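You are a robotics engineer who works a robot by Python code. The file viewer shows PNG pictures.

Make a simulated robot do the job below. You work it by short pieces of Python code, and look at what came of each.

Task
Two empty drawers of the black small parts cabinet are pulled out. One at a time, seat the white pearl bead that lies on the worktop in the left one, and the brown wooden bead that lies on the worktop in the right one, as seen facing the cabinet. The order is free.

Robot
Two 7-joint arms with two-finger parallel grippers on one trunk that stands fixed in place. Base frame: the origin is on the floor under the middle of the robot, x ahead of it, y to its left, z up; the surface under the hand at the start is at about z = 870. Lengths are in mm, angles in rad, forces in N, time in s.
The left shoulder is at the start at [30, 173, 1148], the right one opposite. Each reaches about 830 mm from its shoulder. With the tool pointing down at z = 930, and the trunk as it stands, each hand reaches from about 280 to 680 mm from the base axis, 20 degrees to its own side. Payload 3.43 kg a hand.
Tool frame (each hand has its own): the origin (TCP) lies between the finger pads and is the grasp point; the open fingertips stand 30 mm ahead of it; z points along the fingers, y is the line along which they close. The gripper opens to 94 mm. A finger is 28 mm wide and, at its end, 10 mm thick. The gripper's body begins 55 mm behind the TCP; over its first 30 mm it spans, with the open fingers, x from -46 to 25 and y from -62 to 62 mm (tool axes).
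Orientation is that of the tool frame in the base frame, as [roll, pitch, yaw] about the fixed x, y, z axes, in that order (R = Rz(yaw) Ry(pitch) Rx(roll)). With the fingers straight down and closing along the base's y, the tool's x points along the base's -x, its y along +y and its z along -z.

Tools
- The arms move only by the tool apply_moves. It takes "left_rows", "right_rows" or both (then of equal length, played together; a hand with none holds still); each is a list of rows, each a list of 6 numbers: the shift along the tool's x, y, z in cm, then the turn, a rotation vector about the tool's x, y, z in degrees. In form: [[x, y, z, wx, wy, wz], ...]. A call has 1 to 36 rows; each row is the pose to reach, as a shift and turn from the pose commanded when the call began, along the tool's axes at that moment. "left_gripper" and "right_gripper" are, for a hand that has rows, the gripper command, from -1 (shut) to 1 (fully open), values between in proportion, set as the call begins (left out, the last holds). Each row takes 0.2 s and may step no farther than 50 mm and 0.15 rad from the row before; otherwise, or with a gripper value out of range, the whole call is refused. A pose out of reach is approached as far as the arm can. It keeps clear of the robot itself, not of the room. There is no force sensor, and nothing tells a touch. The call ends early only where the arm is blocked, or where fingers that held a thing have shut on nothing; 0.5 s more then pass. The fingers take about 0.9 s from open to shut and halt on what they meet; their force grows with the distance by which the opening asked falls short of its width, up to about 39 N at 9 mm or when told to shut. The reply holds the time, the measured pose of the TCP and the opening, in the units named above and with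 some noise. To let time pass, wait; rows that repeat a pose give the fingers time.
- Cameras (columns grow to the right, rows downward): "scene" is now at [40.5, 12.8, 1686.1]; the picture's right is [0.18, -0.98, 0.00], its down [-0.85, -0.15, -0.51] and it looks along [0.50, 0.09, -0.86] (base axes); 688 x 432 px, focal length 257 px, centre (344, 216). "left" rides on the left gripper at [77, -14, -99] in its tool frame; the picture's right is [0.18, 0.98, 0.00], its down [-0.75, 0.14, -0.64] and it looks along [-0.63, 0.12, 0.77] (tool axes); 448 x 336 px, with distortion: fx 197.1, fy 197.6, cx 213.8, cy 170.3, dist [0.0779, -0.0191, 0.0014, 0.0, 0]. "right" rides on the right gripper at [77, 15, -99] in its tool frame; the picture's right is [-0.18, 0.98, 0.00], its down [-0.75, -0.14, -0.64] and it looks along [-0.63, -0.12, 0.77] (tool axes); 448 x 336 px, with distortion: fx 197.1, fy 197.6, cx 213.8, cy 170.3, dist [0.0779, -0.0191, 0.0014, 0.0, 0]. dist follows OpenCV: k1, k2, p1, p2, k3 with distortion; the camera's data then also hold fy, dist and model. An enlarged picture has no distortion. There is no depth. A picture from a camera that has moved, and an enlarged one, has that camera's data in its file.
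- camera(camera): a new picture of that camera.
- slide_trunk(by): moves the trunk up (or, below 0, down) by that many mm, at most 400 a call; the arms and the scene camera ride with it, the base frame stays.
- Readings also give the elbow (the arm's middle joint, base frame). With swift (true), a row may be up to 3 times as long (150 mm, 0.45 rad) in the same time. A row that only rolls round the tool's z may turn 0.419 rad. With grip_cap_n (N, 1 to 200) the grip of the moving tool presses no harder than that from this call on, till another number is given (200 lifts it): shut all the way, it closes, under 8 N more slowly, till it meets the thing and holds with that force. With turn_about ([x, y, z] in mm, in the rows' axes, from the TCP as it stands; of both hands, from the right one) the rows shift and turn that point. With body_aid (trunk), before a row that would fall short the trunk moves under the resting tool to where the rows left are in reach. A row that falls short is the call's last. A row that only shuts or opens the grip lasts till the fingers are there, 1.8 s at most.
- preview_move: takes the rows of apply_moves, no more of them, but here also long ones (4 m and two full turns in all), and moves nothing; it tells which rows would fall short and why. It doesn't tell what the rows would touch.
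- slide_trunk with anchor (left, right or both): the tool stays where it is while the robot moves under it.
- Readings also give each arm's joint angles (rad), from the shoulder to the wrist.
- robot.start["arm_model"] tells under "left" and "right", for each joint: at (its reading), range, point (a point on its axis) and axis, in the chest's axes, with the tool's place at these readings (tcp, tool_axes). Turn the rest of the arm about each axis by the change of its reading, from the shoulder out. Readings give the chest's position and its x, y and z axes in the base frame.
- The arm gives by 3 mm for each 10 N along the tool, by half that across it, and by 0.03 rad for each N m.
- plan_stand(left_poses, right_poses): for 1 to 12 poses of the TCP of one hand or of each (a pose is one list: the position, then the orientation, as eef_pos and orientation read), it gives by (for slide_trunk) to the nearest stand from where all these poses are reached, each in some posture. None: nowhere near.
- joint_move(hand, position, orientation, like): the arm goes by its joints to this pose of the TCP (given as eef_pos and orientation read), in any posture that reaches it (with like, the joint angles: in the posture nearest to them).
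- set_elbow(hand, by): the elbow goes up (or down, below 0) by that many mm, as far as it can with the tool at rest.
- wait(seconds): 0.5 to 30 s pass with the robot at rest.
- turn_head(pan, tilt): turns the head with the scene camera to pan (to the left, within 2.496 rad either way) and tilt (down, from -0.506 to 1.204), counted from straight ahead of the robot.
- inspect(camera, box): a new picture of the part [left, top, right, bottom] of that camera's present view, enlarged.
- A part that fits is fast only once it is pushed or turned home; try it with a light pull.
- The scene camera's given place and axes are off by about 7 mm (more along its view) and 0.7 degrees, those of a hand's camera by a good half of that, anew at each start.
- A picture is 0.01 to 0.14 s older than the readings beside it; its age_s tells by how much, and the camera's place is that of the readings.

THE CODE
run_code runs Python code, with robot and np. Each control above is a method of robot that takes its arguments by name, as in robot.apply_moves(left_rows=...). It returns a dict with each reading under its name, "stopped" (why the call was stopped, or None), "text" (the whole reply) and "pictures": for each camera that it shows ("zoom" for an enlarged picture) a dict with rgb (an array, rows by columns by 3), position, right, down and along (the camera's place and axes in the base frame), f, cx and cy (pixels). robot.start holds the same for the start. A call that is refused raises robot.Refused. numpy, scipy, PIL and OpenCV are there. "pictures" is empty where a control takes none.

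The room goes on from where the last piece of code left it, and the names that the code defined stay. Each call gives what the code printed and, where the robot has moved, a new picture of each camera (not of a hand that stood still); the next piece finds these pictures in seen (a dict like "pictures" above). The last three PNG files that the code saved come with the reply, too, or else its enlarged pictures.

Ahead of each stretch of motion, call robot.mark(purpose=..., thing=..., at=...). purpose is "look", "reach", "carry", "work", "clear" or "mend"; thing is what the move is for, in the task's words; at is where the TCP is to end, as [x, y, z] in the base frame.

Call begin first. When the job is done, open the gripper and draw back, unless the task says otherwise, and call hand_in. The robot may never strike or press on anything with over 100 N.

Request:
begin()

```text
The code runs in /workdir/runs/start0.
time_s: 0.0
left_eef_pos: [409.1, 281.9, 1089.3]
left_orientation: [-3.141, 0.001, 3.141]
left_grip_width: 93.9
left_joint angles: [0.134, 0.243, -0.005, 1.894, -0.415, 0.995, 0.089]
left_elbow: [141.3, 292.2, 1428.2]
right_eef_pos: [413.8, -111.8, 1099.8]
right_orientation: [3.14, 0.0, 3.142]
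right_grip_width: 94.0
right_joint angles: [-0.335, 0.368, -0.061, 1.894, -0.374, 1.012, 0.497]
right_elbow: [172.9, -227.6, 1434.5]
trunk travel left (down, up): [-265.0, 145.0]
chest position: [-0.5, 0.3, 1148.0]
chest axes: [[1.0, 0.0, 0.0], [0.0, 1.0, 0.0], [0.0, 0.0, 1.0]]
head pan, tilt: [0.18, 1.035]
at 0 s; pictures: scene, right, left
```

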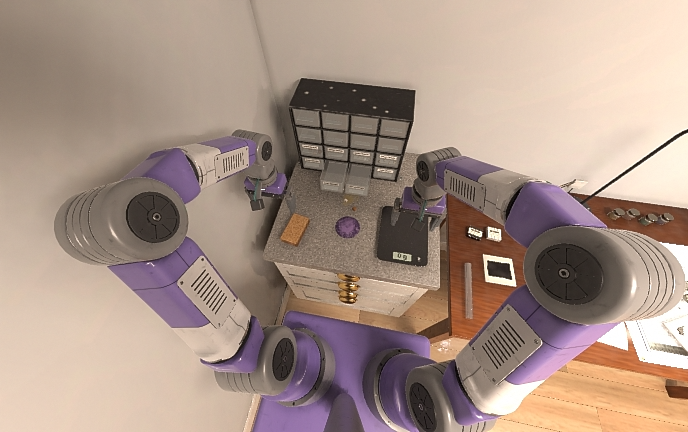

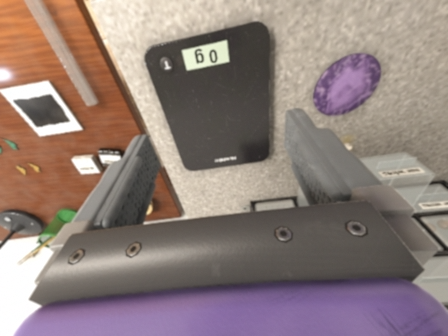

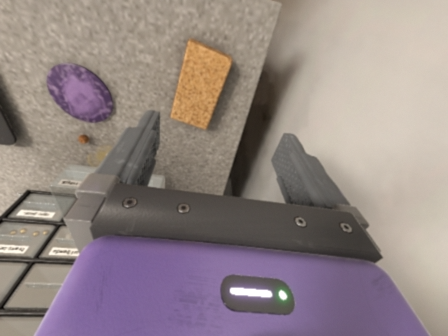

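```python
from PIL import Image
import json
print(robot.start.keys())
for k,v in robot.start.items():
    if k not in('pictures','text'): print(k,v)
for k,v in robot.start['pictures'].items():
    print(k,{a:b for a,b in v.items() if a!='rgb'})
z1=robot.inspect(camera='scene',box=[260,130,450,290])
z2=robot.inspect(camera='scene',box=[305,150,395,240])
for z in(z1,z2):
    print(z['text']); print({a:b for a,b in z['pictures']['zoom'].items() if a!='rgb'},z['pictures']['zoom']['rgb'].shape)
```

```text
dict_keys(['stopped', 'text', 'time_s', 'left_eef_pos', 'left_orientation', 'left_grip_width', 'left_joint angles', 'left_elbow', 'right_eef_pos', 'right_orientation', 'right_grip_width', 'right_joint angles', 'right_elbow', 'trunk travel left (down, up)', 'chest position', 'chest axes', 'head pan, tilt', 'pictures', 'arm_model'])
stopped None
time_s 0.0
left_eef_pos [409.1, 281.9, 1089.3]
left_orientation [-3.141, 0.001, 3.141]
left_grip_width 93.9
left_joint angles [0.134, 0.243, -0.005, 1.894, -0.415, 0.995, 0.089]
left_elbow [141.3, 292.2, 1428.2]
right_eef_pos [413.8, -111.8, 1099.8]
right_orientation [3.14, 0.0, 3.142]
right_grip_width 94.0
right_joint angles [-0.335, 0.368, -0.061, 1.894, -0.374, 1.012, 0.497]
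right_elbow [172.9, -227.6, 1434.5]
trunk travel left (down, up) [-265.0, 145.0]
chest position [-0.5, 0.3, 1148.0]
chest axes [[1.0, 0.0, 0.0], [0.0, 1.0, 0.0], [0.0, 0.0, 1.0]]
head pan, tilt [0.18, 1.035]
arm_model {'left': {'at': [0.13369, 0.24295, -0.00506, 1.89438, -0.41521, 0.99519, 0.08814], 'range': [[-2.25147, 2.25147], [-1.46608, 2.05949], [-2.56563, 2.56563], [0.03491, 2.56563], [-2.86234, 2.86234], [-2.00713, 2.00713], [-3.00197, 3.00197]], 'point': [[30.0, 119.2, -148.5], [30.0, 173.4, 0.0], [53.1, 208.6, 87.1], [141.0, 292.0, 280.8], [239.4, 297.7, 256.2], [408.5, 282.7, 146.0], [408.5, 282.7, 76.0]], 'axis': [[0.0, 0.3429, 0.9394], [-0.1333, 0.931, -0.3398], [-0.2384, -0.363, -0.9008], [-0.1382, 0.9308, -0.3385], [-0.8356, 0.0739, 0.5443], [0.0881, 0.9961, 0.0], [-0.0001, 0.0, 1.0]], 'slides': [False, False, False, False, False, False, False], 'tcp': [408.6, 282.7, -59.0], 'tool_axes': [[-1.0, 0.0, -0.0001], [0.0, 1.0, 0.0], [0.0001, 0.0, -1.0]]}, 'right': {'at': [-0.33423, 0.36792, -0.06039, 1.89316, -0.37263, 1.01159, 0.4969], 'range': [[-2.25147, 2.25147], [-1.46608, 2.05949], [-2.56563, 2.56563], [0.03491, 2.56563], [-2.86234, 2.86234], [-2.00713, 2.00713], [-3.00197, 3.00197]], 'point': [[30.0, -119.2, -148.5], [30.0, -173.4, 0.0], [62.9, -193.7, 88.7], [171.4, -228.2, 286.7], [264.0, -192.7, 264.3], [414.9, -110.8, 157.2], [415.0, -110.8, 87.2]], 'axis': [[0.0, 0.3429, -0.9394], [-0.3281, 0.8874, 0.3239], [0.3397, -0.2091, 0.917], [-0.2744, 0.9105, 0.3093], [0.7457, 0.4045, -0.5295], [-0.4766, 0.8791, 0.0004], [0.0008, 0.0009, -1.0]], 'slides': [False, False, False, False, False, False, False], 'tcp': [415.1, -110.6, -47.8], 'tool_axes': [[-1.0, 0.0001, -0.0008], [0.0001, 1.0, 0.0009], [0.0008, 0.0009, -1.0]]}}
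scene {'position': array([  40.5,   12.8, 1686.1]), 'right': array([ 0.1795, -0.9838,  0.    ]), 'down': array([-0.8457, -0.1543, -0.5109]), 'along': array([ 0.5026,  0.0917, -0.8596]), 'f': 256.9, 'cx': 344.0, 'cy': 216.0, 'age_s': 0.041}
right {'position': array([ 338.2,  -96.4, 1199.9]), 'right': array([0.1843, 0.9829, 0.0021]), 'down': array([ 0.7526, -0.1424,  0.643 ]), 'along': array([ 0.6322, -0.1168, -0.7659]), 'f': 197.1, 'cx': 213.8, 'cy': 170.3, 'fy': 197.6, 'dist': array([ 0.0779, -0.0191,  0.0014,  0.    ,  0.    ]), 'model': 'radial', 'age_s': 0.035}
left {'position': array([ 332.3,  268.8, 1188. ]), 'right': array([-0.1844,  0.9828,  0.0012]), 'down': array([0.7539, 0.1406, 0.6417]), 'along': array([ 0.6305,  0.1192, -0.767 ]), 'f': 197.1, 'cx': 213.8, 'cy': 170.3, 'fy': 197.6, 'dist': array([ 0.0779, -0.0191,  0.0014,  0.    ,  0.    ]), 'model': 'radial', 'age_s': 0.02}
2.70 times; it has an f, cx and cy of its own
{'position': array([  40.5,   12.8, 1686.1]), 'right': array([ 0.1795, -0.9838,  0.    ]), 'down': array([-0.8457, -0.1543, -0.5109]), 'along': array([ 0.5026,  0.0917, -0.8596]), 'f': 693.6, 'cx': 314.3, 'cy': 232.2, 'age_s': 0.041} (432, 688, 3)
4.80 times; it has an f, cx and cy of its own
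{'position': array([  40.5,   12.8, 1686.1]), 'right': array([ 0.1795, -0.9838,  0.    ]), 'down': array([-0.8457, -0.1543, -0.5109]), 'along': array([ 0.5026,  0.0917, -0.8596]), 'f': 1233.0, 'cx': 315.2, 'cy': 316.8, 'age_s': 0.041} (432, 688, 3)
at 0 s; pictures: 002_zoom.png, 003_zoom.png
```

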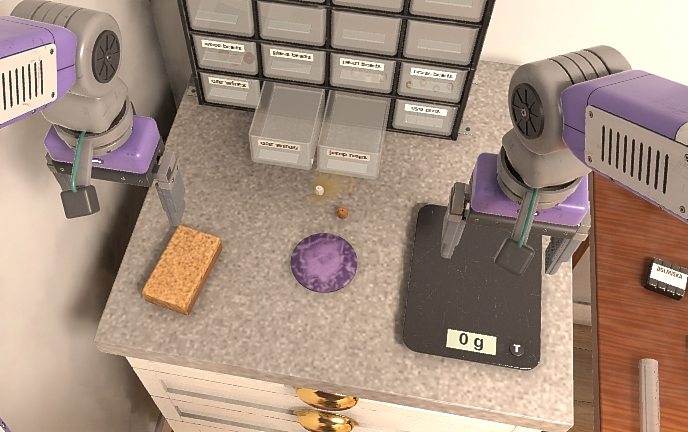

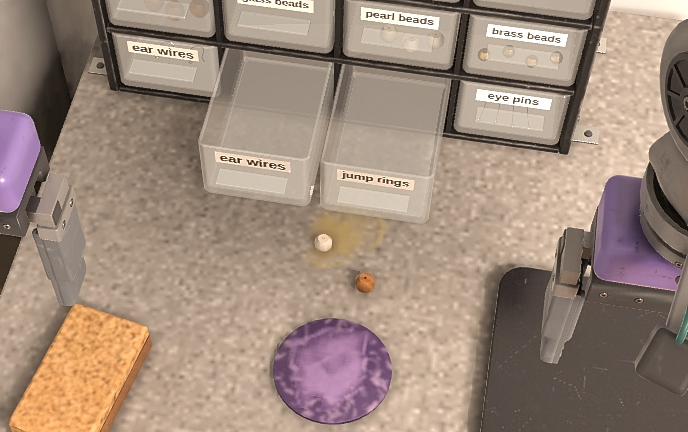

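```python
def zoom(cam,box,name=None):
    z=robot.inspect(camera=cam,box=box); p=z['pictures']['zoom']
    print(z['text'],{a:b for a,b in p.items() if a!='rgb'},p['rgb'].shape)
    if name: Image.fromarray(p['rgb']).resize((p['rgb'].shape[1]*2,p['rgb'].shape[0]*2),Image.LANCZOS).save(name)
    return p
zs=zoom('scene',[315,155,377,215],'a.png')
zl=zoom('left',[0,100,170,260],'b.png')
zr=zoom('right',[310,100,448,240],'c.png')
```

```text
7.20 times; it has an f, cx and cy of its own {'position': array([  40.5,   12.8, 1686.1]), 'right': array([ 0.1795, -0.9838,  0.    ]), 'down': array([-0.8457, -0.1543, -0.5109]), 'along': array([ 0.5026,  0.0917, -0.8596]), 'f': 1849.5, 'cx': 329.6, 'cy': 439.2, 'age_s': 0.041} (432, 688, 3)
2.12 times; it has an f, cx and cy of its own {'position': array([ 332.3,  268.8, 1188. ]), 'right': array([-0.1844,  0.9828,  0.0012]), 'down': array([0.7539, 0.1406, 0.6417]), 'along': array([ 0.6305,  0.1192, -0.767 ]), 'f': 417.5, 'cx': 465.8, 'cy': 146.9, 'age_s': 0.02} (333, 448, 3)
2.44 times; it has an f, cx and cy of its own {'position': array([ 338.2,  -96.4, 1199.9]), 'right': array([0.1843, 0.9829, 0.0021]), 'down': array([ 0.7526, -0.1424,  0.643 ]), 'along': array([ 0.6322, -0.1168, -0.7659]), 'f': 481.4, 'cx': -89.2, 'cy': 167.3, 'age_s': 0.035} (333, 448, 3)
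at 0 s; pictures: a.png, b.png, c.png
```

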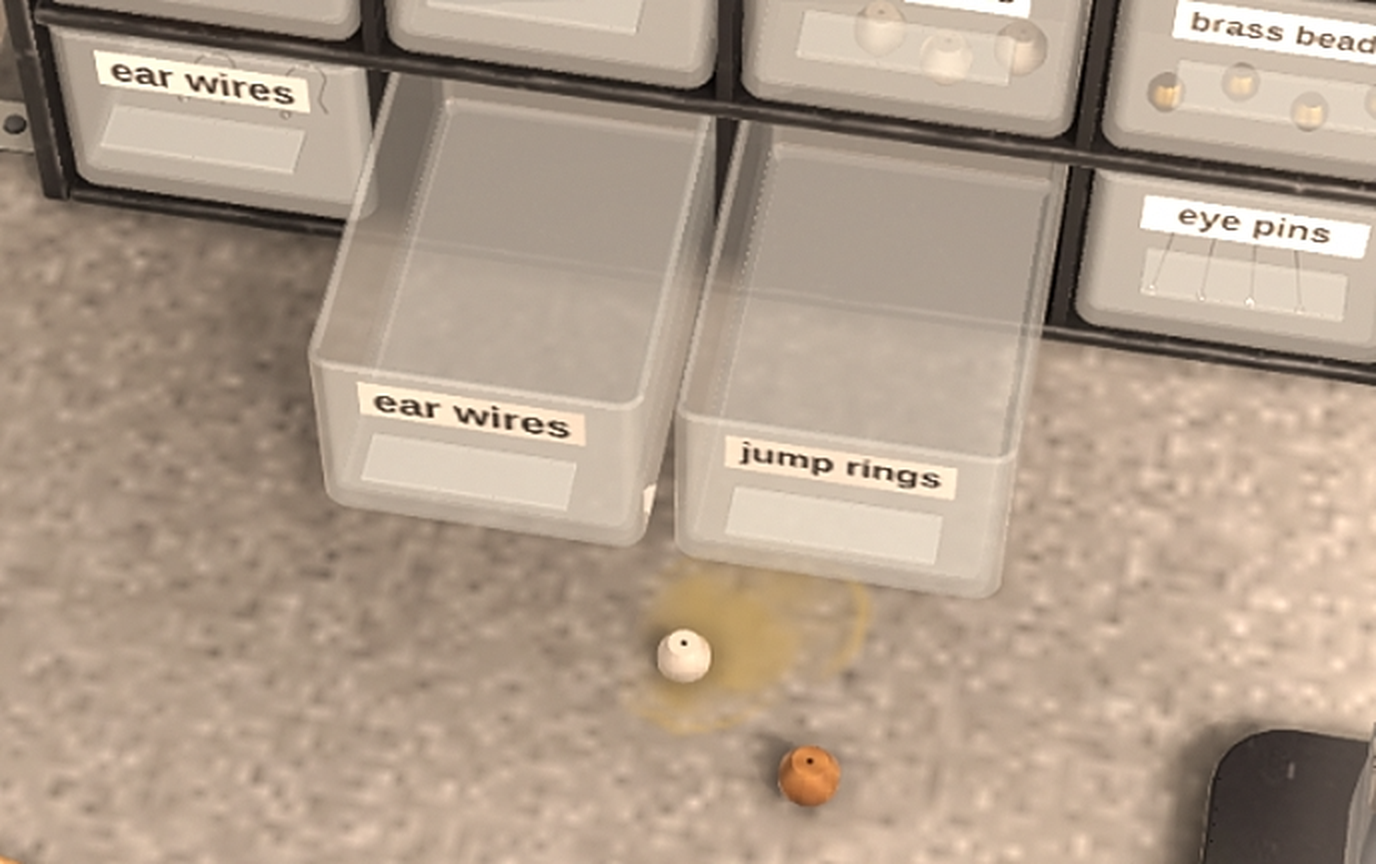

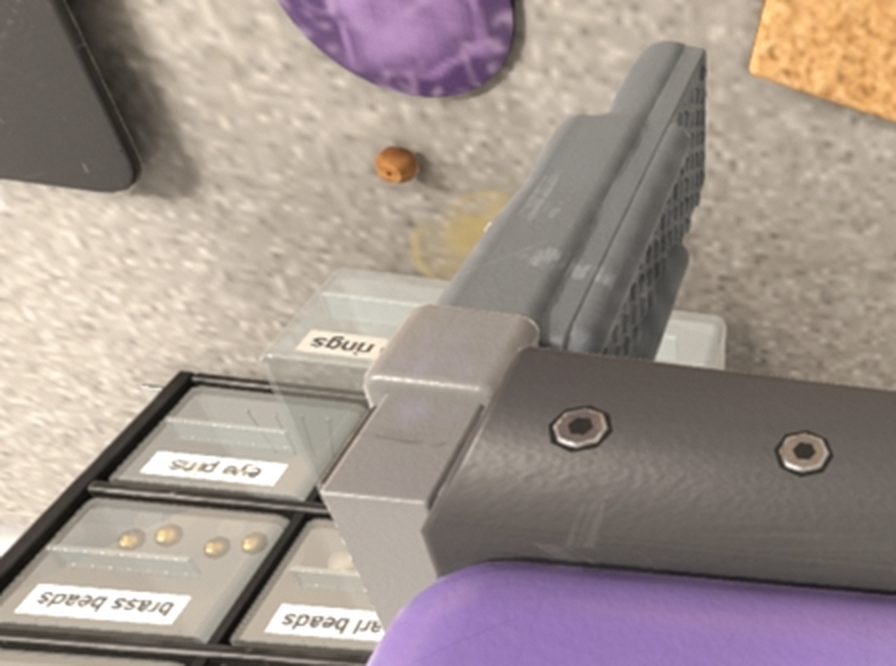

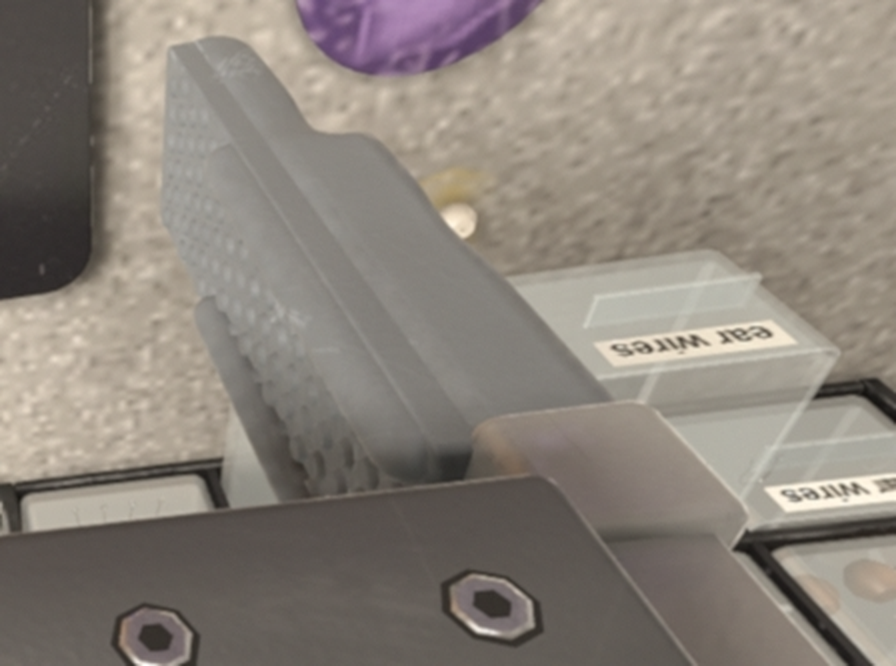

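```python
import cv2
np.set_printoptions(precision=1,suppress=True)
def ray(p,u,v):
    if 'dist' in p and p.get('dist') is not None:
        K=np.array([[p['f'],0,p['cx']],[0,p.get('fy',p['f']),p['cy']],[0,0,1]])
        x,y=cv2.undistortPoints(np.array([[[u,v]]],float),K,np.array(p['dist'],float))[0,0]
    else:
        x=(u-p['cx'])/p['f']; y=(v-p['cy'])/p.get('fy',p['f'])
    d=p['along']+x*p['right']+y*p['down']
    return np.array(p['position'],float),d/np.linalg.norm(d)
def onz(p,u,v,z):
    o,d=ray(p,u,v); return o+d*(z-o[2])/d[2]
def tri(*rs):
    A=sum(np.eye(3)-np.outer(d,d) for o,d in rs); b=sum((np.eye(3)-np.outer(d,d))@o for o,d in rs)
    X=np.linalg.solve(A,b)
    return X,[round(float(np.linalg.norm(np.cross(X-o,d))),1) for o,d in rs]
def proj(p,X):
    q=np.array(X,float)-p['position']; x=q@p['right']/(q@p['along']); y=q@p['down']/(q@p['along'])
    if 'dist' in p:
        k1,k2,p1,p2,k3=p['dist']; r=x*x+y*y; s=1+k1*r+k2*r*r
        x,y=x*s+2*p1*x*y+p2*(r+2*x*x),y*s+p1*(r+2*y*y)+2*p2*x*y
    return np.array([p['cx']+p['f']*x,p['cy']+p.get('fy',p['f'])*y])
R2=lambda p,u,v: ray(p,u/2,v/2)
print('brown',tri(R2(zs,809,775),R2(zl,397,164)))
print('white',tri(R2(zs,684,655),R2(zr,458,220)))
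print('right drawer front right top',tri(R2(zs,1012,459),R2(zl,265,357)))
print('left drawer front left top',tri(R2(zs,312,356),R2(zr,836,350)))
print('label ew TL',tri(R2(zs,359,382),R2(zr,796,343)))
print('label ew TR',tri(R2(zs,586,415),R2(zr,611,366)))
print('label ew BL',tri(R2(zs,361,412),R2(zr,773,320)))
print('label jr TR',tri(R2(zs,956,468),R2(zl,296,352)))
print('label eye TL/TR',tri(R2(zs,1144,197),R2(zl,277,488)),tri(R2(zs,1371,224),R2(zl,140,474)))
print('left drawer front left bot',tri(R2(zs,331,503),R2(zr,718,250)))
print('right drawer front right bot',tri(R2(zs,997,596),R2(zl,337,269)))
for z in (870,876):
  print(onz(zs,809/2,775/2,z),onz(zl,397/2,164/2,z),onz(zs,684/2,655/2,z),onz(zr,458/2,220/2,z))
zs2=zoom('scene',[280,70,425,200],'a.png')
zl2=zoom('left',[0,0,290,170],'b.png')
zr2=zoom('right',[130,0,420,190],'c.png')
```

```text
brown (array([566.6,  68.3, 859.7]), [3.8, 3.8])
white (array([574.7, 102.5, 894.7]), [3.7, 3.7])
right drawer front right top (array([632.2,  29.1, 923.4]), [5.0, 5.0])
left drawer front left top (array([609.4, 204.2, 951.7]), [3.7, 3.7])
label ew TL (array([604.7, 191. , 950.2]), [3.8, 3.8])
label ew TR (array([604.1, 132.5, 950.7]), [3.7, 3.7])
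label ew BL (array([603.8, 191.2, 939.1]), [3.8, 3.8])
label jr TR (array([626.9,  42.9, 923. ]), [5.0, 5.0])
label eye TL/TR (array([726.2,   6.8, 925. ]), [6.4, 6.4]) (array([726.1, -54.8, 926. ]), [5.6, 5.6])
left drawer front left bot (array([606.1, 202.9, 895.6]), [4.4, 4.4])
right drawer front right bot (array([632. ,  27.7, 862.4]), [4.8, 4.8])
[555.6  67.  870. ] [563.7  73.8 870. ] [586.9 105.8 870. ] [598.8 119.3 870. ]
[551.8  66.6 876. ] [559.4  77.5 876. ] [582.9 105.1 876. ] [594.1 115.4 876. ]
3.32 times; it has an f, cx and cy of its own {'position': array([  40.5,   12.8, 1686.1]), 'right': array([ 0.2, -1. ,  0. ]), 'down': array([-0.8, -0.2, -0.5]), 'along': array([ 0.5,  0.1, -0.9]), 'f': 853.6, 'cx': 315.8, 'cy': 485.2, 'age_s': 0.041} (432, 688, 3)
1.62 times; it has an f, cx and cy of its own {'position': array([ 332.3,  268.8, 1188. ]), 'right': array([-0.2,  1. ,  0. ]), 'down': array([0.8, 0.1, 0.6]), 'along': array([ 0.6,  0.1, -0.8]), 'f': 318.9, 'cx': 326.0, 'cy': 264.2, 'age_s': 0.02} (333, 448, 3)
1.61 times; it has an f, cx and cy of its own {'position': array([ 338.2,  -96.4, 1199.9]), 'right': array([0.2, 1. , 0. ]), 'down': array([ 0.8, -0.1,  0.6]), 'along': array([ 0.6, -0.1, -0.8]), 'f': 318.3, 'cx': 133.3, 'cy': 263.7, 'age_s': 0.035} (333, 448, 3)
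at 0 s; pictures: a.png, b.png, c.png
```

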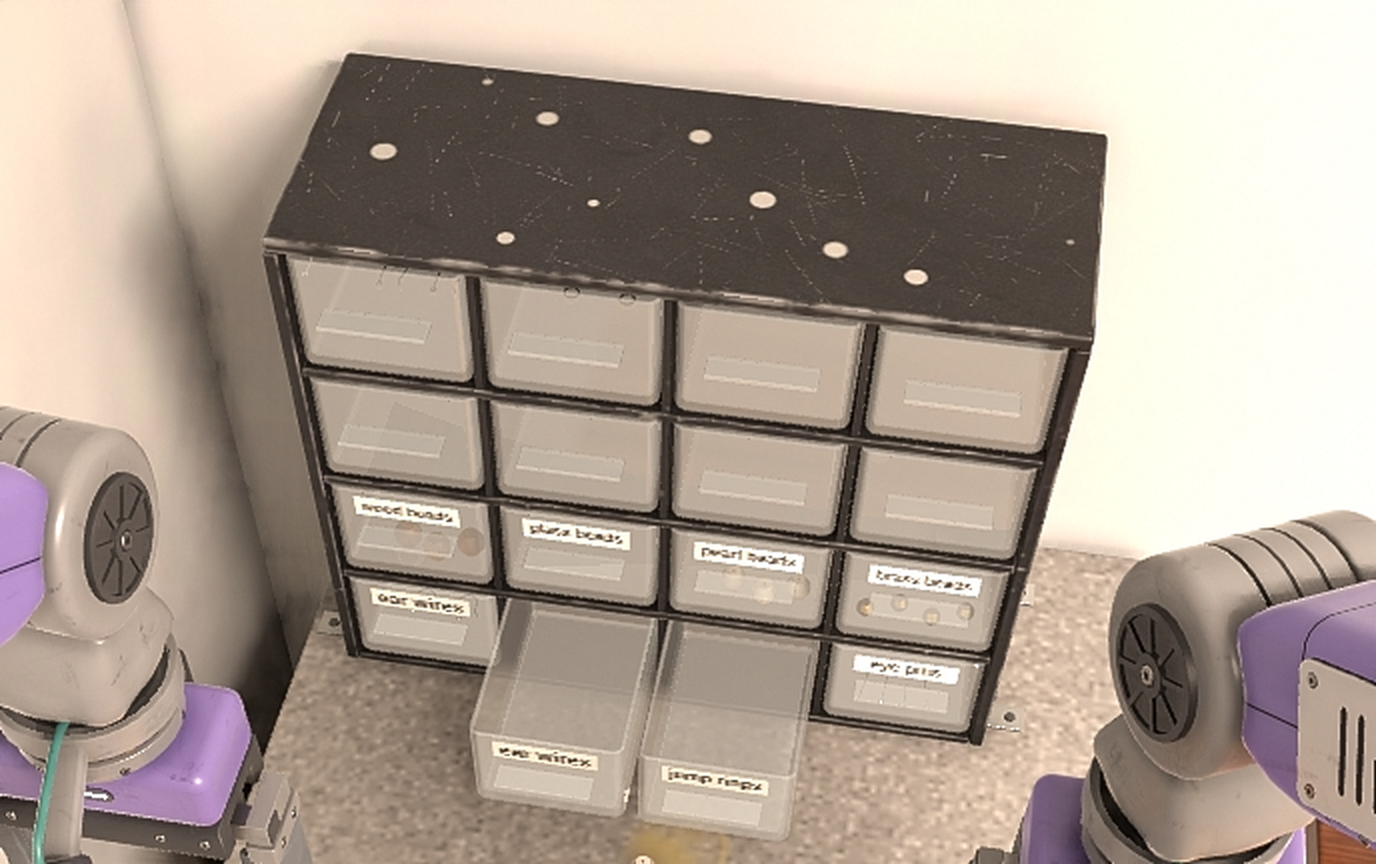

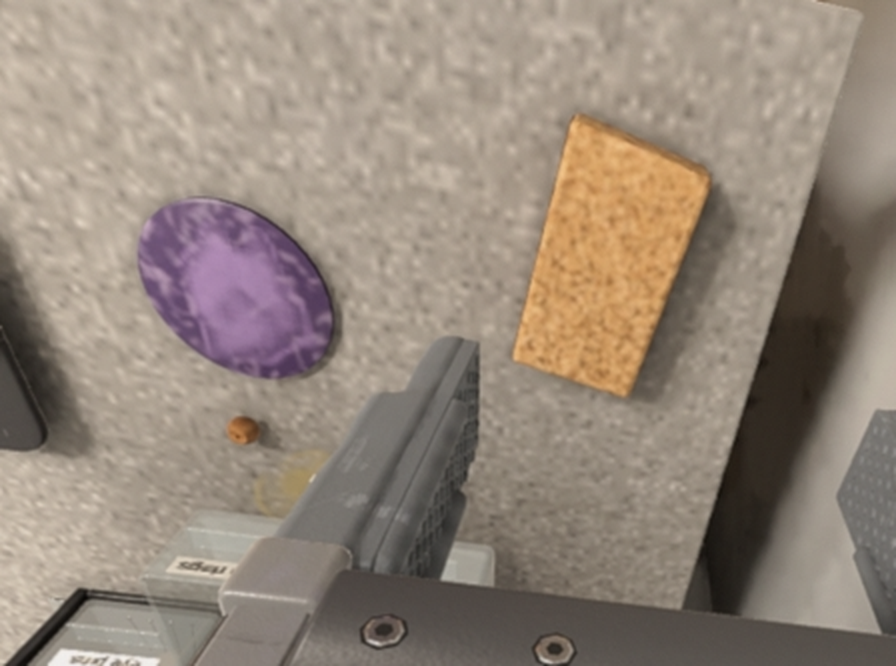

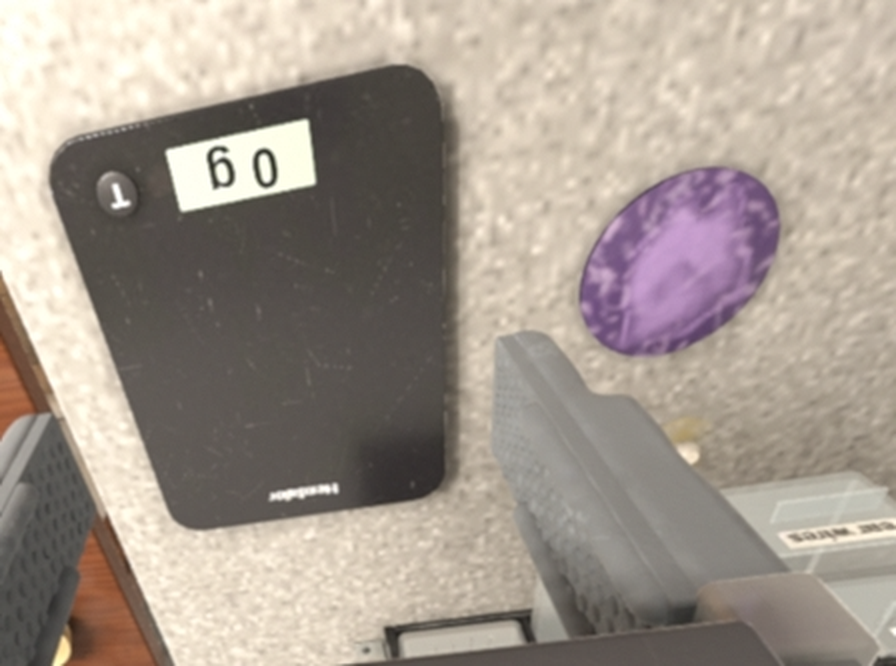

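```python
def zq(cam,box):
    z=robot.inspect(camera=cam,box=[int(b) for b in box]); return z['pictures']['zoom']
def tiles(cam,x0,y0,x1,y1,w,h):
    out=[]
    for y in range(y0,y1,h):
        for x in range(x0,x1,w):
            out.append(zq(cam,[x,y,x+w,y+h]))
    return out
T_l0=tiles('left',0,0,336,252,112,84)
T_r0=tiles('right',112,0,448,252,112,84)
T_s0=tiles('scene',260,140,432,302,86,54)
def ortho(T,z=870,xr=(380,740),yr=(-100,320),s=2.5):
    X=xr[1]-np.arange(int((xr[1]-xr[0])*s))/s; Y=yr[1]-np.arange(int((yr[1]-yr[0])*s))/s
    XX,YY=np.meshgrid(X,Y,indexing='ij'); P=np.stack([XX,YY,np.full_like(XX,z)],-1)
    out=np.zeros(XX.shape+(3,),np.uint8); best=np.full(XX.shape,1e9)
    for p in T:
        q=P-p['position']; a=q@p['along']
        u=p['cx']+p['f']*(q@p['right'])/a; v=p['cy']+p['f']*(q@p['down'])/a
        H,W=p['rgb'].shape[:2]
        d=np.maximum(abs(u-W/2)/(W/2-1.5),abs(v-H/2)/(H/2-1.5))
        m=(d<1)&(d<best)&(a>0)
        im=cv2.remap(p['rgb'],u.astype('f4'),v.astype('f4'),cv2.INTER_LINEAR)
        out[m]=im[m]; best[m]=d[m]
    return out
for T,n in((T_l0,'a'),(T_r0,'b'),(T_s0,'c')):
    Image.fromarray(ortho(T)).save(n+'.png')
print(robot.camera(camera='left').keys())
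```

```text
dict_keys(['stopped', 'text', 'taken', 'pictures'])
at 0 s; pictures: a.png, b.png, c.png
```

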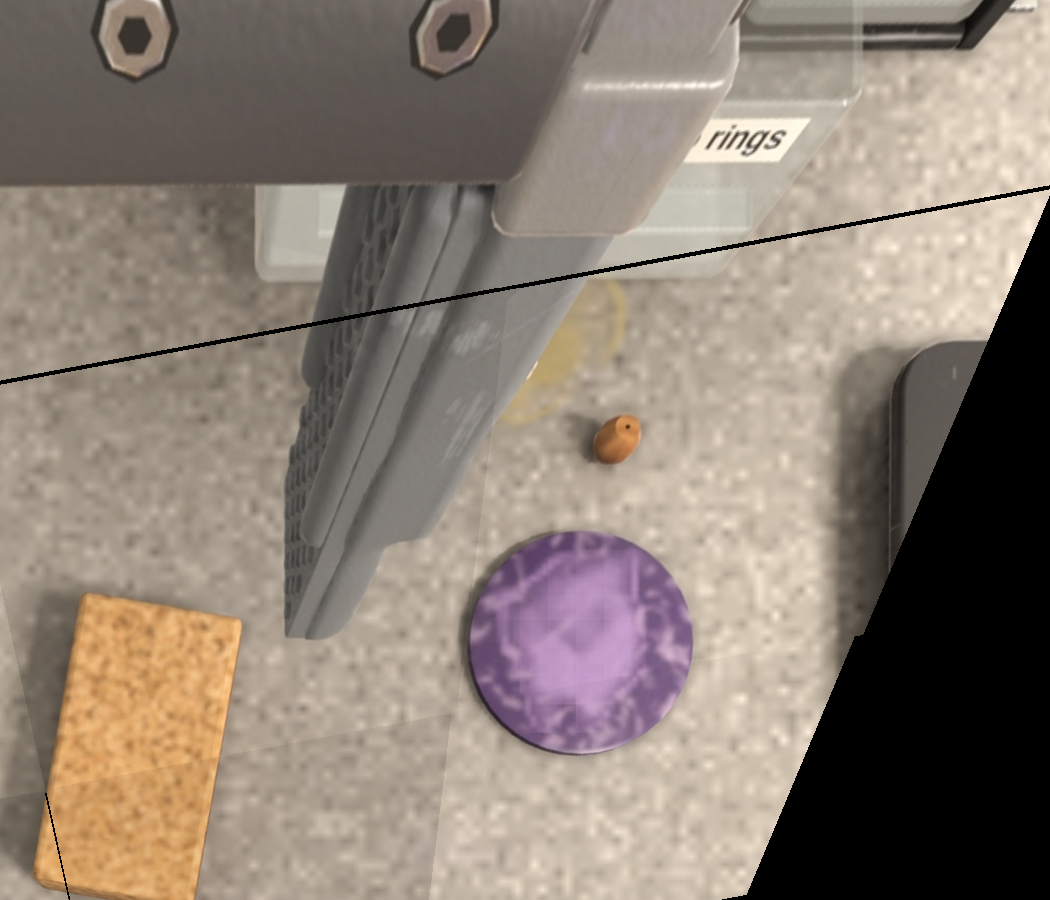

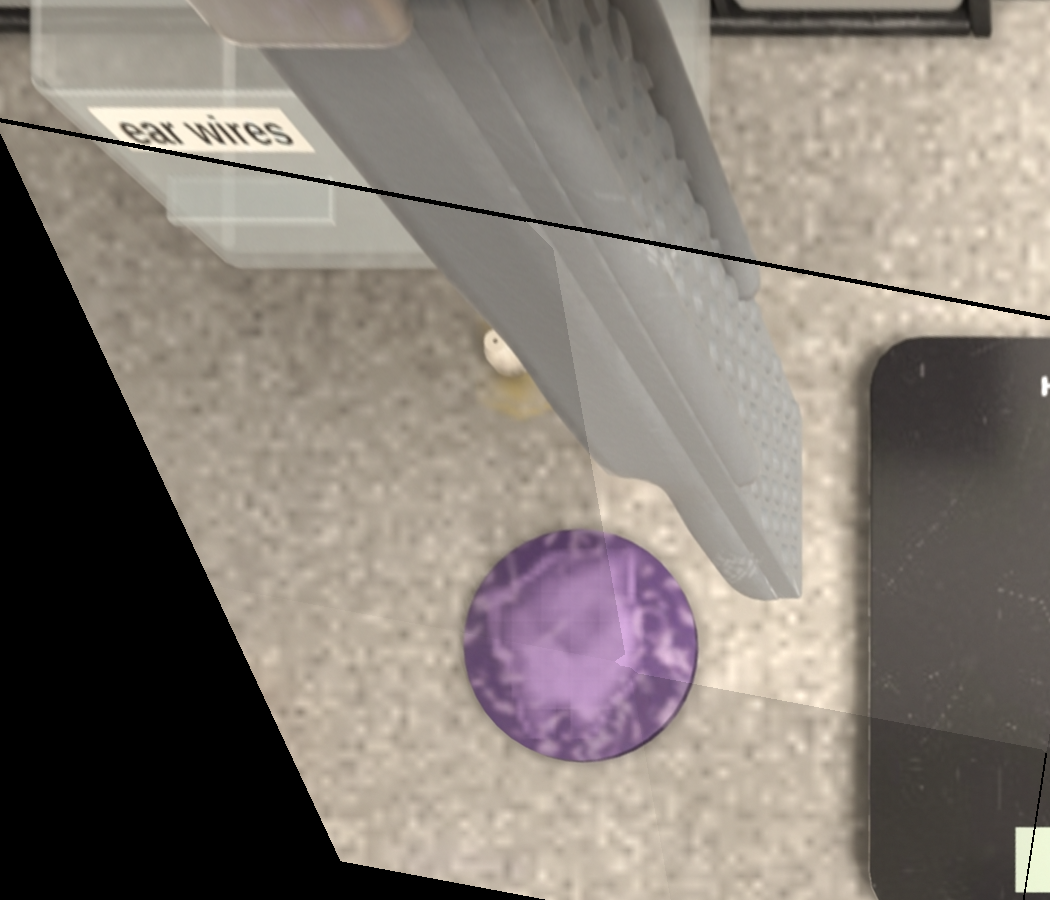

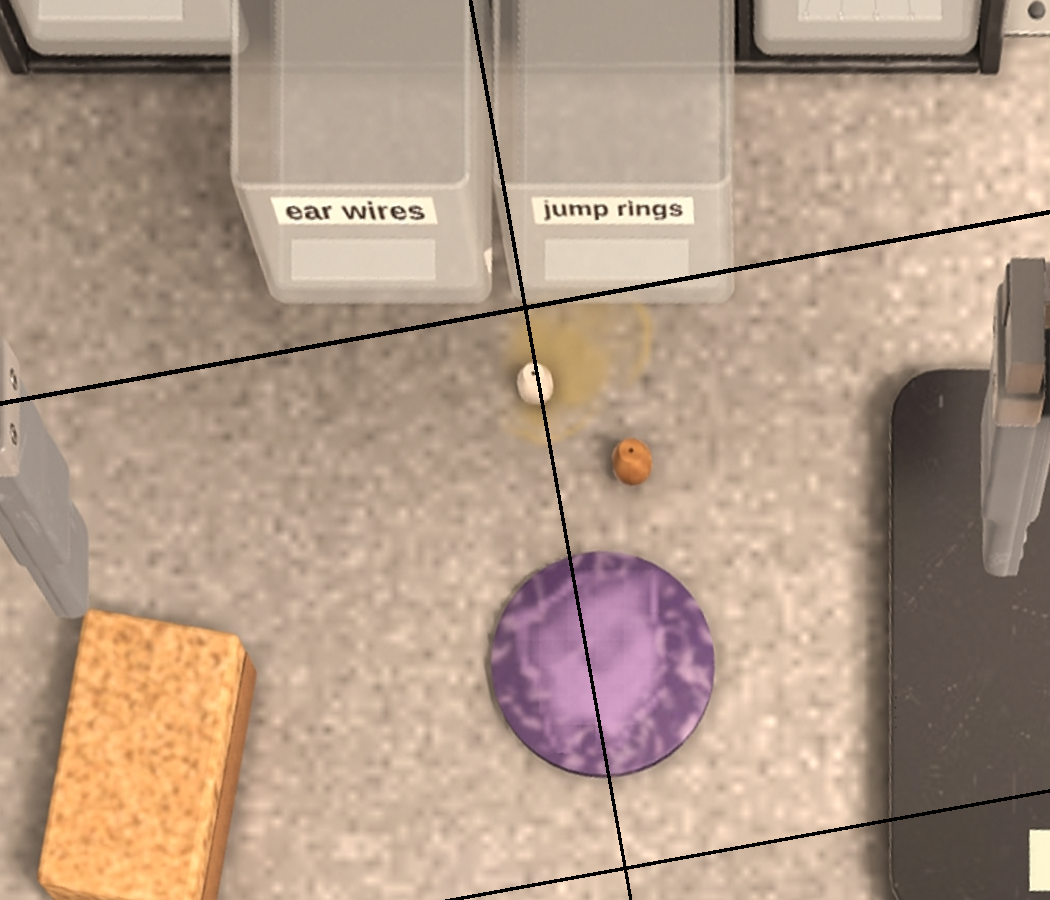

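```python
from scipy.spatial.transform import Rotation as Rot
from scipy.optimize import least_squares
XR=(380,740);YR=(-100,320);S=2.5
def hp(im):
    g=cv2.cvtColor(im,cv2.COLOR_RGB2GRAY); m=(g==0).astype('u1')
    g=cv2.inpaint(g,m*(cv2.erode(m,np.ones((7,7)))==0),3,cv2.INPAINT_TELEA).astype('f4')
    a=cv2.GaussianBlur(g,(0,0),2.0); b=cv2.GaussianBlur(g,(0,0),9)
    return np.clip((a-b)/(b+5),-0.1,0.1)
def match(A,B,z=870,half=28,sr=55,th=0.6,step=36,excl=None):
    a=hp(A);b=hp(B);out=[]
    for r in range(half+2,a.shape[0]-half,step):
        for c in range(half+2,a.shape[1]-half,step):
            x=XR[1]-r/S;y=YR[1]-c/S
            if excl and excl(x,y): continue
            if (A[r-half:r+half+1,c-half:c+half+1].sum(-1)==0).mean()>0.2: continue
            t=a[r-half:r+half+1,c-half:c+half+1]
            r0=max(0,r-half-sr);c0=max(0,c-half-sr)
            w=b[r0:r+half+sr+1,c0:c+half+sr+1]
            m=cv2.matchTemplate(w,t,cv2.TM_CCOEFF_NORMED); _,mx,_,(j,i)=cv2.minMaxLoc(m)
            if mx<th or i in(0,m.shape[0]-1) or j in(0,m.shape[1]-1): continue
            m2=m.copy(); m2[max(0,i-7):i+8,max(0,j-7):j+8]=-1
            if m2.max()>mx-0.12: continue
            di=0.5*(m[i-1,j]-m[i+1,j])/(m[i-1,j]-2*mx+m[i+1,j]); dj=0.5*(m[i,j-1]-m[i,j+1])/(m[i,j-1]-2*mx+m[i,j+1])
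            out.append([x,y,z,XR[1]-(r0+i+di+half)/S,YR[1]-(c0+j+dj+half)/S,z])
    return np.array(out)
def excl_s(x,y):
    return (x>605 and 12<y<240) or x>698 or np.hypot(x-475,y-79)<58 or (y<-18 and x<650) or (y>205 and x<510) or (y>275 and x<610)
def camRT(p):
    R=np.stack([p['right'],p['down'],p['along']],1); U,_,Vt=np.linalg.svd(R); return U@Vt,np.array(p['position'],float)
views={'s0':('scene',T_s0[0]),'l0':('left',T_l0[0]),'r0':('right',T_r0[0])}
O={'s0':ortho(T_s0),'l0':ortho(T_l0),'r0':ortho(T_r0)}
M={('s0','l0'):match(O['s0'],O['l0'],excl=excl_s),('s0','r0'):match(O['s0'],O['r0'],excl=excl_s)}
for k,m in M.items(): print(k,len(m),np.median(m[:,3:]-m[:,:3],0))
CI={'scene':0,'left':1,'right':2}
def corr(x,v):
    cam,p=views[v]; R,t=camRT(p); i=CI[cam]*6
    k=19+6*list(views).index(v); e=x[k:k+6] if len(x)>=k+6 else np.zeros(6)
    return R@Rot.from_rotvec(x[i+3:i+6]+e[3:]).as_matrix(), t+R@(x[i:i+3]+e[:3])
def cray(x,v,P):
    R,t=camRT(views[v][1]); Rc,tc=corr(x,v); d=(np.atleast_2d(P)-t)@R@Rc.T
    return tc,d/np.linalg.norm(d,axis=1)[:,None]
def cplane(x,v,P,h=0):
    o,d=cray(x,v,P); return o+d*((x[18]+h-o[2])/d[:,2])[:,None]
extra=[]
def res(x):
    r=[x[0:3]/5,x[3:6]/0.008,x[6:9]/2.5,x[9:12]/0.0045,x[12:15]/2.5,x[15:18]/0.0045,[(x[18]-870)/5]]
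    e=x[19:].reshape(-1,6); r+= [e[:,:3].ravel()/0.5,e[:,3:].ravel()/0.001]
    for (a,b),m in M.items():
        d=(cplane(x,a,m[:,:3])-cplane(x,b,m[:,3:]))[:,:2].ravel()/0.3
        r.append(np.sign(d)*np.sqrt(np.log1p(d*d)))
    for f in extra: r.append(f(x))
    return np.concatenate(r)
def solve(x0=None):
    x=np.zeros(19+6*len(views)); x[18]=870
    if x0 is not None: x[:len(x0)]=x0
    sc=np.array(([1]*3+[.002]*3)*3+[1]+([1]*3+[.002]*3)*len(views))
    s=least_squares(res,x,x_scale=sc); C=np.linalg.inv(s.jac.T@s.jac); x=s.x
    for c,i in CI.items(): print(c,x[6*i:6*i+3],np.degrees(x[6*i+3:6*i+6]).round(2).tolist(),np.sqrt(np.diag(C))[6*i:6*i+3])
    print('z',x[18],np.sqrt(C[18,18]))
    for (a,b),m in M.items(): print(a,b,len(m),np.median(np.linalg.norm(cplane(x,a,m[:,:3])-cplane(x,b,m[:,3:]),axis=1)))
    return x
xs=solve()
def cr(v,p,u,w):
    o,d=ray(p,u,w); o2,d2=cray(xs,v,o+300*d); return o2,d2[0]
C2=lambda v,p,u,w: cr(v,p,u/2,w/2)
print('brown',tri(C2('s0',zs,809,775),C2('l0',zl,397,164)))
print('white',tri(C2('s0',zs,684,655),C2('r0',zr,458,220)))
print('R front right top',tri(C2('s0',zs,1012,459),C2('l0',zl,265,357)))
print('L front left top',tri(C2('s0',zs,312,356),C2('r0',zr,836,350)))
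print('L front left bot',tri(C2('s0',zs,331,503),C2('r0',zr,718,250)))
print('R front right bot',tri(C2('s0',zs,997,596),C2('l0',zl,337,269)))
print('label ew TL',tri(C2('s0',zs,359,382),C2('r0',zr,796,343)))
print('label jr TR',tri(C2('s0',zs,956,468),C2('l0',zl,296,352)))
print('label eye',tri(C2('s0',zs,1144,197),C2('l0',zl,277,488)))
```

```text
('s0', 'l0') 183 [ 8.5 10.7  0. ]
('s0', 'r0') 173 [9.8 9.2 0. ]
scene [-5.4 -4.5 -2.9] [0.08, 0.09, -0.01] [2.1 1.9 3.7]
left [-3.1  1.7 -6.9] [0.27, 0.21, 0.32] [2.  1.8 1.7]
right [ 2.5 -3.2  6.5] [0.03, -0.16, -0.15] [2.  1.7 1.7]
z 867.9313663447605 2.6356782162700987
s0 l0 183 0.054984886569592904
s0 r0 173 0.09663926617679325
brown (array([558.9,  71.5, 874.2]), [0.2, 0.2])
white (array([588.2, 110. , 877.5]), [0.2, 0.2])
R front right top (array([625.5,  31.9, 934.2]), [0.5, 0.5])
L front left top (array([623.5, 214.7, 936.5]), [0.1, 0.1])
L front left bot (array([619.9, 213. , 879. ]), [0.5, 0.5])
R front right bot (array([624.8,  30.8, 874.5]), [0.2, 0.2])
label ew TL (array([618.8, 201.2, 934.9]), [0.1, 0.1])
label jr TR (array([620.2,  45.6, 934.1]), [0.5, 0.5])
label eye (array([720.3,   9. , 933.7]), [1.3, 1.3])
at 0 s; pictures: none, as the robot has not moved
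```

```python
def pl(r,ax,val):
    o,d=r; return o+d*(val-o[ax])/d[ax]
for n,(u,v) in dict(Lfl=(312,356),Lfr=(641,404),Lbl=(392,75),Lbr=(712,118),Rfl=(680,411),Rfr=(1012,459),Rbl=(742,123),Rbr=(1064,166)).items():
    print(n,pl(C2('s0',zs,u,v),2,936))
print('cab bottom',pl(C2('s0',zs2,350,657),2,868),pl(C2('s0',zs2,982,744),2,868))
print('cab top',pl(C2('s0',zs2,264,243),0,719),pl(C2('s0',zs2,1092,341),0,719))
print('wall corner',pl(C2('s0',zs2,1045,549),2,868))
for uv in((125,5),(165,150)): print(pl(C2('s0',zs2,*uv),0,880))
def pose(r,h='left'):
    return np.array(r[h+'_eef_pos'],float),Rot.from_euler('xyz',r[h+'_orientation']).as_matrix()
p0,R0=pose(robot.start)
f1=zoom('left',[110,100,190,180],'a.png'); f2=zoom('left',[255,120,335,200],'b.png')
def Rt(tilt,yaw=0):
    return Rot.from_euler('z',yaw,degrees=True).as_matrix()@Rot.from_euler('y',-tilt,degrees=True).as_matrix()@np.diag([-1.,1,-1])
def row(pc,Rc,p,R):
    return list(Rc.T@(np.array(p)-pc)/10)+list(Rot.from_matrix(Rc.T@R).as_rotvec(degrees=True))
print(Rt(20)[:,2].round(2).tolist())
print(robot.preview_move(left_rows=[row(p0,R0,p,Rt(t)) for p,t in(([550,72,960],5),([556,72,900],5),([560,72,990],10),([655,76,990],20),([660,76,910],20),([655,76,990],20),([585,110,900],5),([660,170,910],20))])['text'])
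```

```text
Lfl [624.  214.8 936. ]
Lfr [623.9 128.  936. ]
Lbl [723.  215.3 936. ]
Lbr [723.4 126.7 936. ]
Rfl [623.5 117.7 936. ]
Rfr [623.6  31.7 936. ]
Rbl [723.1 118.5 936. ]
Rbr [723.6  30.8 936. ]
cab bottom [719.1 320.7 868. ] [721.4 -76.3 868. ]
cab top [ 719.   320.3 1165.2] [ 719.  -74. 1166.]
wall corner [ 891.6 -104.9  868. ]
[ 880.   442.3 1176.8]
[ 880.   440.3 1094.2]
4.20 times; it has an f, cx and cy of its own {'position': array([ 332.3,  268.8, 1188. ]), 'right': array([-0.2,  1. ,  0. ]), 'down': array([0.8, 0.1, 0.6]), 'along': array([ 0.6,  0.1, -0.8]), 'f': 828.5, 'cx': 487.3, 'cy': 292.1, 'age_s': 0.02} (333, 448, 3)
4.20 times; it has an f, cx and cy of its own {'position': array([ 332.3,  268.8, 1188. ]), 'right': array([-0.2,  1. ,  0. ]), 'down': array([0.8, 0.1, 0.6]), 'along': array([ 0.6,  0.1, -0.8]), 'f': 827.7, 'cx': -110.0, 'cy': 209.0, 'age_s': 0.02} (333, 448, 3)
[0.34, 0.0, -0.94]
every row is in reach
at 0 s; pictures: scene, a.png, b.png
```

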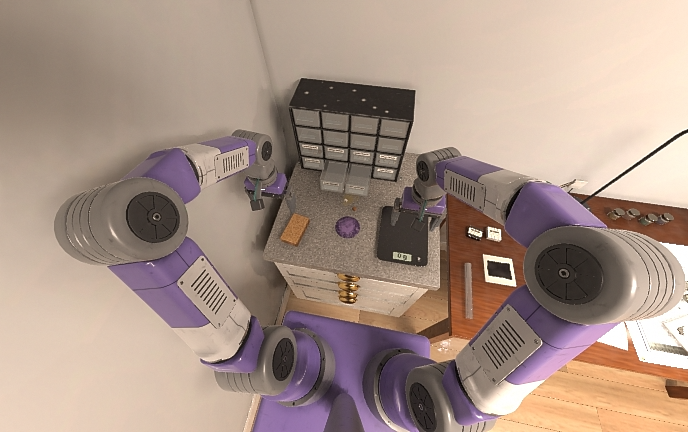

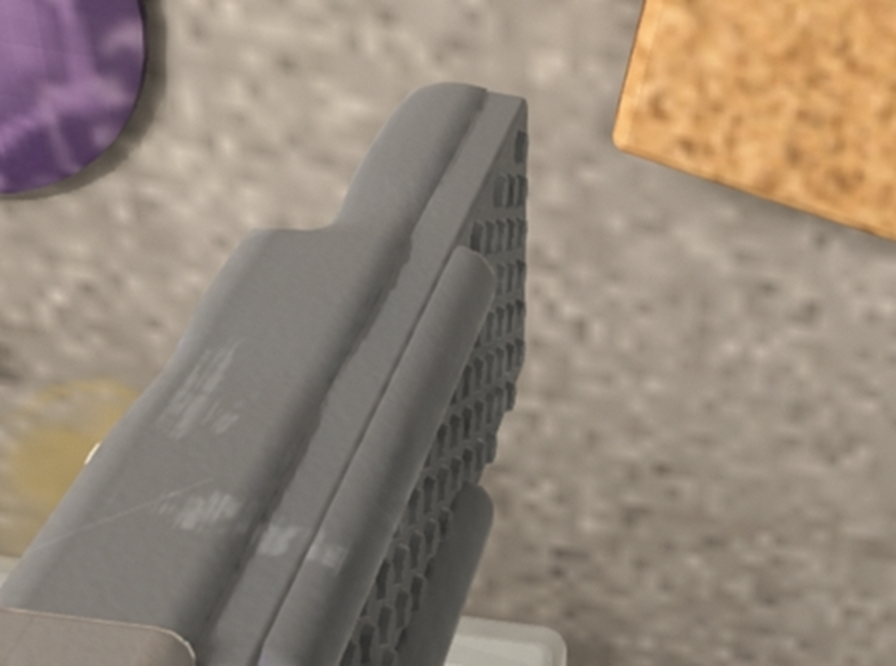

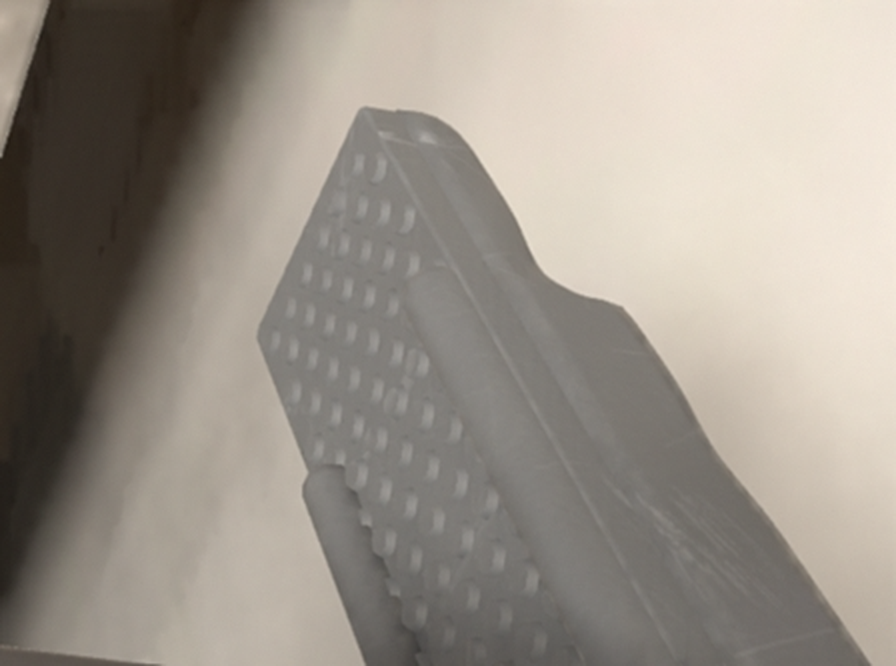

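```python
def totool(r,p,R): return R.T@(r[0]-p),R.T@r[1]
tips=[(f1,526,98,(14,-47,30)),(f1,524,358,(-14,-47,30)),(f2,362,106,(14,47,30)),(f2,257,335,(-14,47,30))]
for p,u,v,X in tips:
    print(X,'raw',pl(totool(R2(p,u,v),p0,R0),2,30),'corr',pl(totool(C2('l0',p,u,v),p0,R0),2,30))
print(R0.T@(f1['position']-p0), R0.T@(corr(xs,'l0')[1]-p0))
for p,u,v in((f2,622,305),(f2,540,275),(f2,440,120),(f1,250,232),(f1,330,225),(f1,470,248)):
    print(pl(totool(C2('l0',p,u,v),p0,R0),0,14))
print(robot.start['text'])
```

```text
(14, -47, 30) raw [ 15.  -38.4  30. ] corr [ 15.5 -42.7  30. ]
(-14, -47, 30) raw [-10.1 -38.2  30. ] corr [-10.7 -42.6  30. ]
(14, 47, 30) raw [15.4 50.5 30. ] corr [15.6 50.7 30. ]
(-14, 47, 30) raw [-10.1  50.6  30. ] corr [-11.1  50.7  30. ]
[ 76.7 -13.2 -98.8] [  79.3  -16.9 -105.4]
[14.  66.5  4.7]
[14.  60.3  7.4]
[14.  60.2 33.1]
[ 14.  -57.2   3.8]
[ 14.  -52.4   6.6]
[ 14.  -42.2   6.4]
time_s: 0.0
left_eef_pos: [409.1, 281.9, 1089.3]
left_orientation: [-3.141, 0.001, 3.141]
left_grip_width: 93.9
left_joint angles: [0.134, 0.243, -0.005, 1.894, -0.415, 0.995, 0.089]
left_elbow: [141.3, 292.2, 1428.2]
right_eef_pos: [413.8, -111.8, 1099.8]
right_orientation: [3.14, 0.0, 3.142]
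right_grip_width: 94.0
right_joint angles: [-0.335, 0.368, -0.061, 1.894, -0.374, 1.012, 0.497]
right_elbow: [172.9, -227.6, 1434.5]
trunk travel left (down, up): [-265.0, 145.0]
chest position: [-0.5, 0.3, 1148.0]
chest axes: [[1.0, 0.0, 0.0], [0.0, 1.0, 0.0], [0.0, 0.0, 1.0]]
head pan, tilt: [0.18, 1.035]
at 0 s; pictures: none, as the robot has not moved
```

```python
def tipres(x,v,tips,pp,RR,sig=0.5):
    r=[]
    for p,u,w,X in tips:
        o,d=R2(p,u,w); o,d=cray(x,v,o+200*d)
        q=pl(totool((o,d[0]),pp,RR),2,X[2]); r+=[(q[0]-X[0])/(sig*2),(q[1]-X[1])/sig]
    return np.array(r)
# tool pose consistent with the camera's given pose
Rct=np.array([[0.18,0.98,0],[-0.75,0.14,-0.64],[-0.63,0.12,0.77]]).T
p0c=f1['position']-R0@np.array([77,-14,-99.])
print(p0,p0c)
extra[:]=[lambda x: tipres(x,'l0',tips,(p0+p0c)/2,R0)]
xs=solve(xs)
B=tri(C2('s0',zs,809,775),C2('l0',zl,397,164))[0]; W=tri(C2('s0',zs,684,655),C2('r0',zr,458,220))[0]; print(B,W)
from scipy.interpolate import CubicSpline, PchipInterpolator
cmd=[np.array([408.8,282.4,1089.2]),Rt(0)]; cur_tilt=0.
def path(way,step=35,ease=True,n=None):
    # way: list of (pos,tilt); smooth path from the commanded pose
    P=np.array([list(cmd[0])+[cur_tilt]]+[list(p)+[t] for p,t in way],float)
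    s=np.r_[0,np.cumsum(np.maximum(np.linalg.norm(np.diff(P[:,:3],axis=0),axis=1),abs(np.diff(P[:,3]))*3))]
    f=PchipInterpolator(s,P); n=n or max(2,int(np.ceil(s[-1]/step*1.4)))
    u=np.arange(1,n+1)/n; u=0.25*u+0.75*(3*u*u-2*u**3) if ease else u
    return f(u*s[-1])
def go(way,step=35,n=None,**kw):
    global cur_tilt,last
    Q=path(way,step,n=n)
    rows=[[float(a) for a in row(cmd[0],cmd[1],q[:3],Rt(q[3]))] for q in Q]
    last=robot.apply_moves(left_rows=rows,**kw)
    cmd[0]=Q[-1,:3].copy(); cur_tilt=Q[-1,3]; cmd[1]=Rt(cur_tilt)
    print('cmd',cmd[0],cur_tilt,'got',last['left_eef_pos'],last['left_orientation'],last['left_grip_width'],last['stopped'],last['left_elbow'],last['chest position'],last['time_s'])
    return last
gw=lambda w: w/47.-1
def tcp_for(pt,tilt,ahead): return np.array(pt,float)-Rt(tilt)[:,2]*ahead
pre=tcp_for(B,5,26+45); print(pre)
robot.mark(purpose='reach',thing='brown wooden bead',at=[float(a) for a in tcp_for(B,5,26)])
go([(pre+[-25,30,45],4),(pre,5)],step=42,left_gripper=gw(36));
```

```text
[ 409.1  281.9 1089.3] [ 409.4  282.7 1089.1]
scene [-3.2 -5.6 -0.1] [0.09, 0.14, 0.06] [1.7 1.3 3.1]
left [-6.8  3.  -7. ] [0.27, 0.17, 0.38] [0.6 0.6 0.9]
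right [ 1.2 -1.6  6.7] [0.02, -0.21, -0.09] [1.8 1.1 1.1]
z 870.7051471453179 1.8386679745397712
s0 l0 183 0.054200590849954676
s0 r0 173 0.09582302025617707
[559.1  68.6 877. ] [588.3 106.9 880.3]
[552.9  68.6 947.7]
cmd [552.9  68.6 947.7] 4.999999999999999 got [553.3, 67.8, 947.6] [3.139, 0.083, -3.139] 35.6 None [308.6, 176.4, 1315.0] [-0.5, 0.4, 1148.0] 2.5
at 2 s; pictures: scene, left
```

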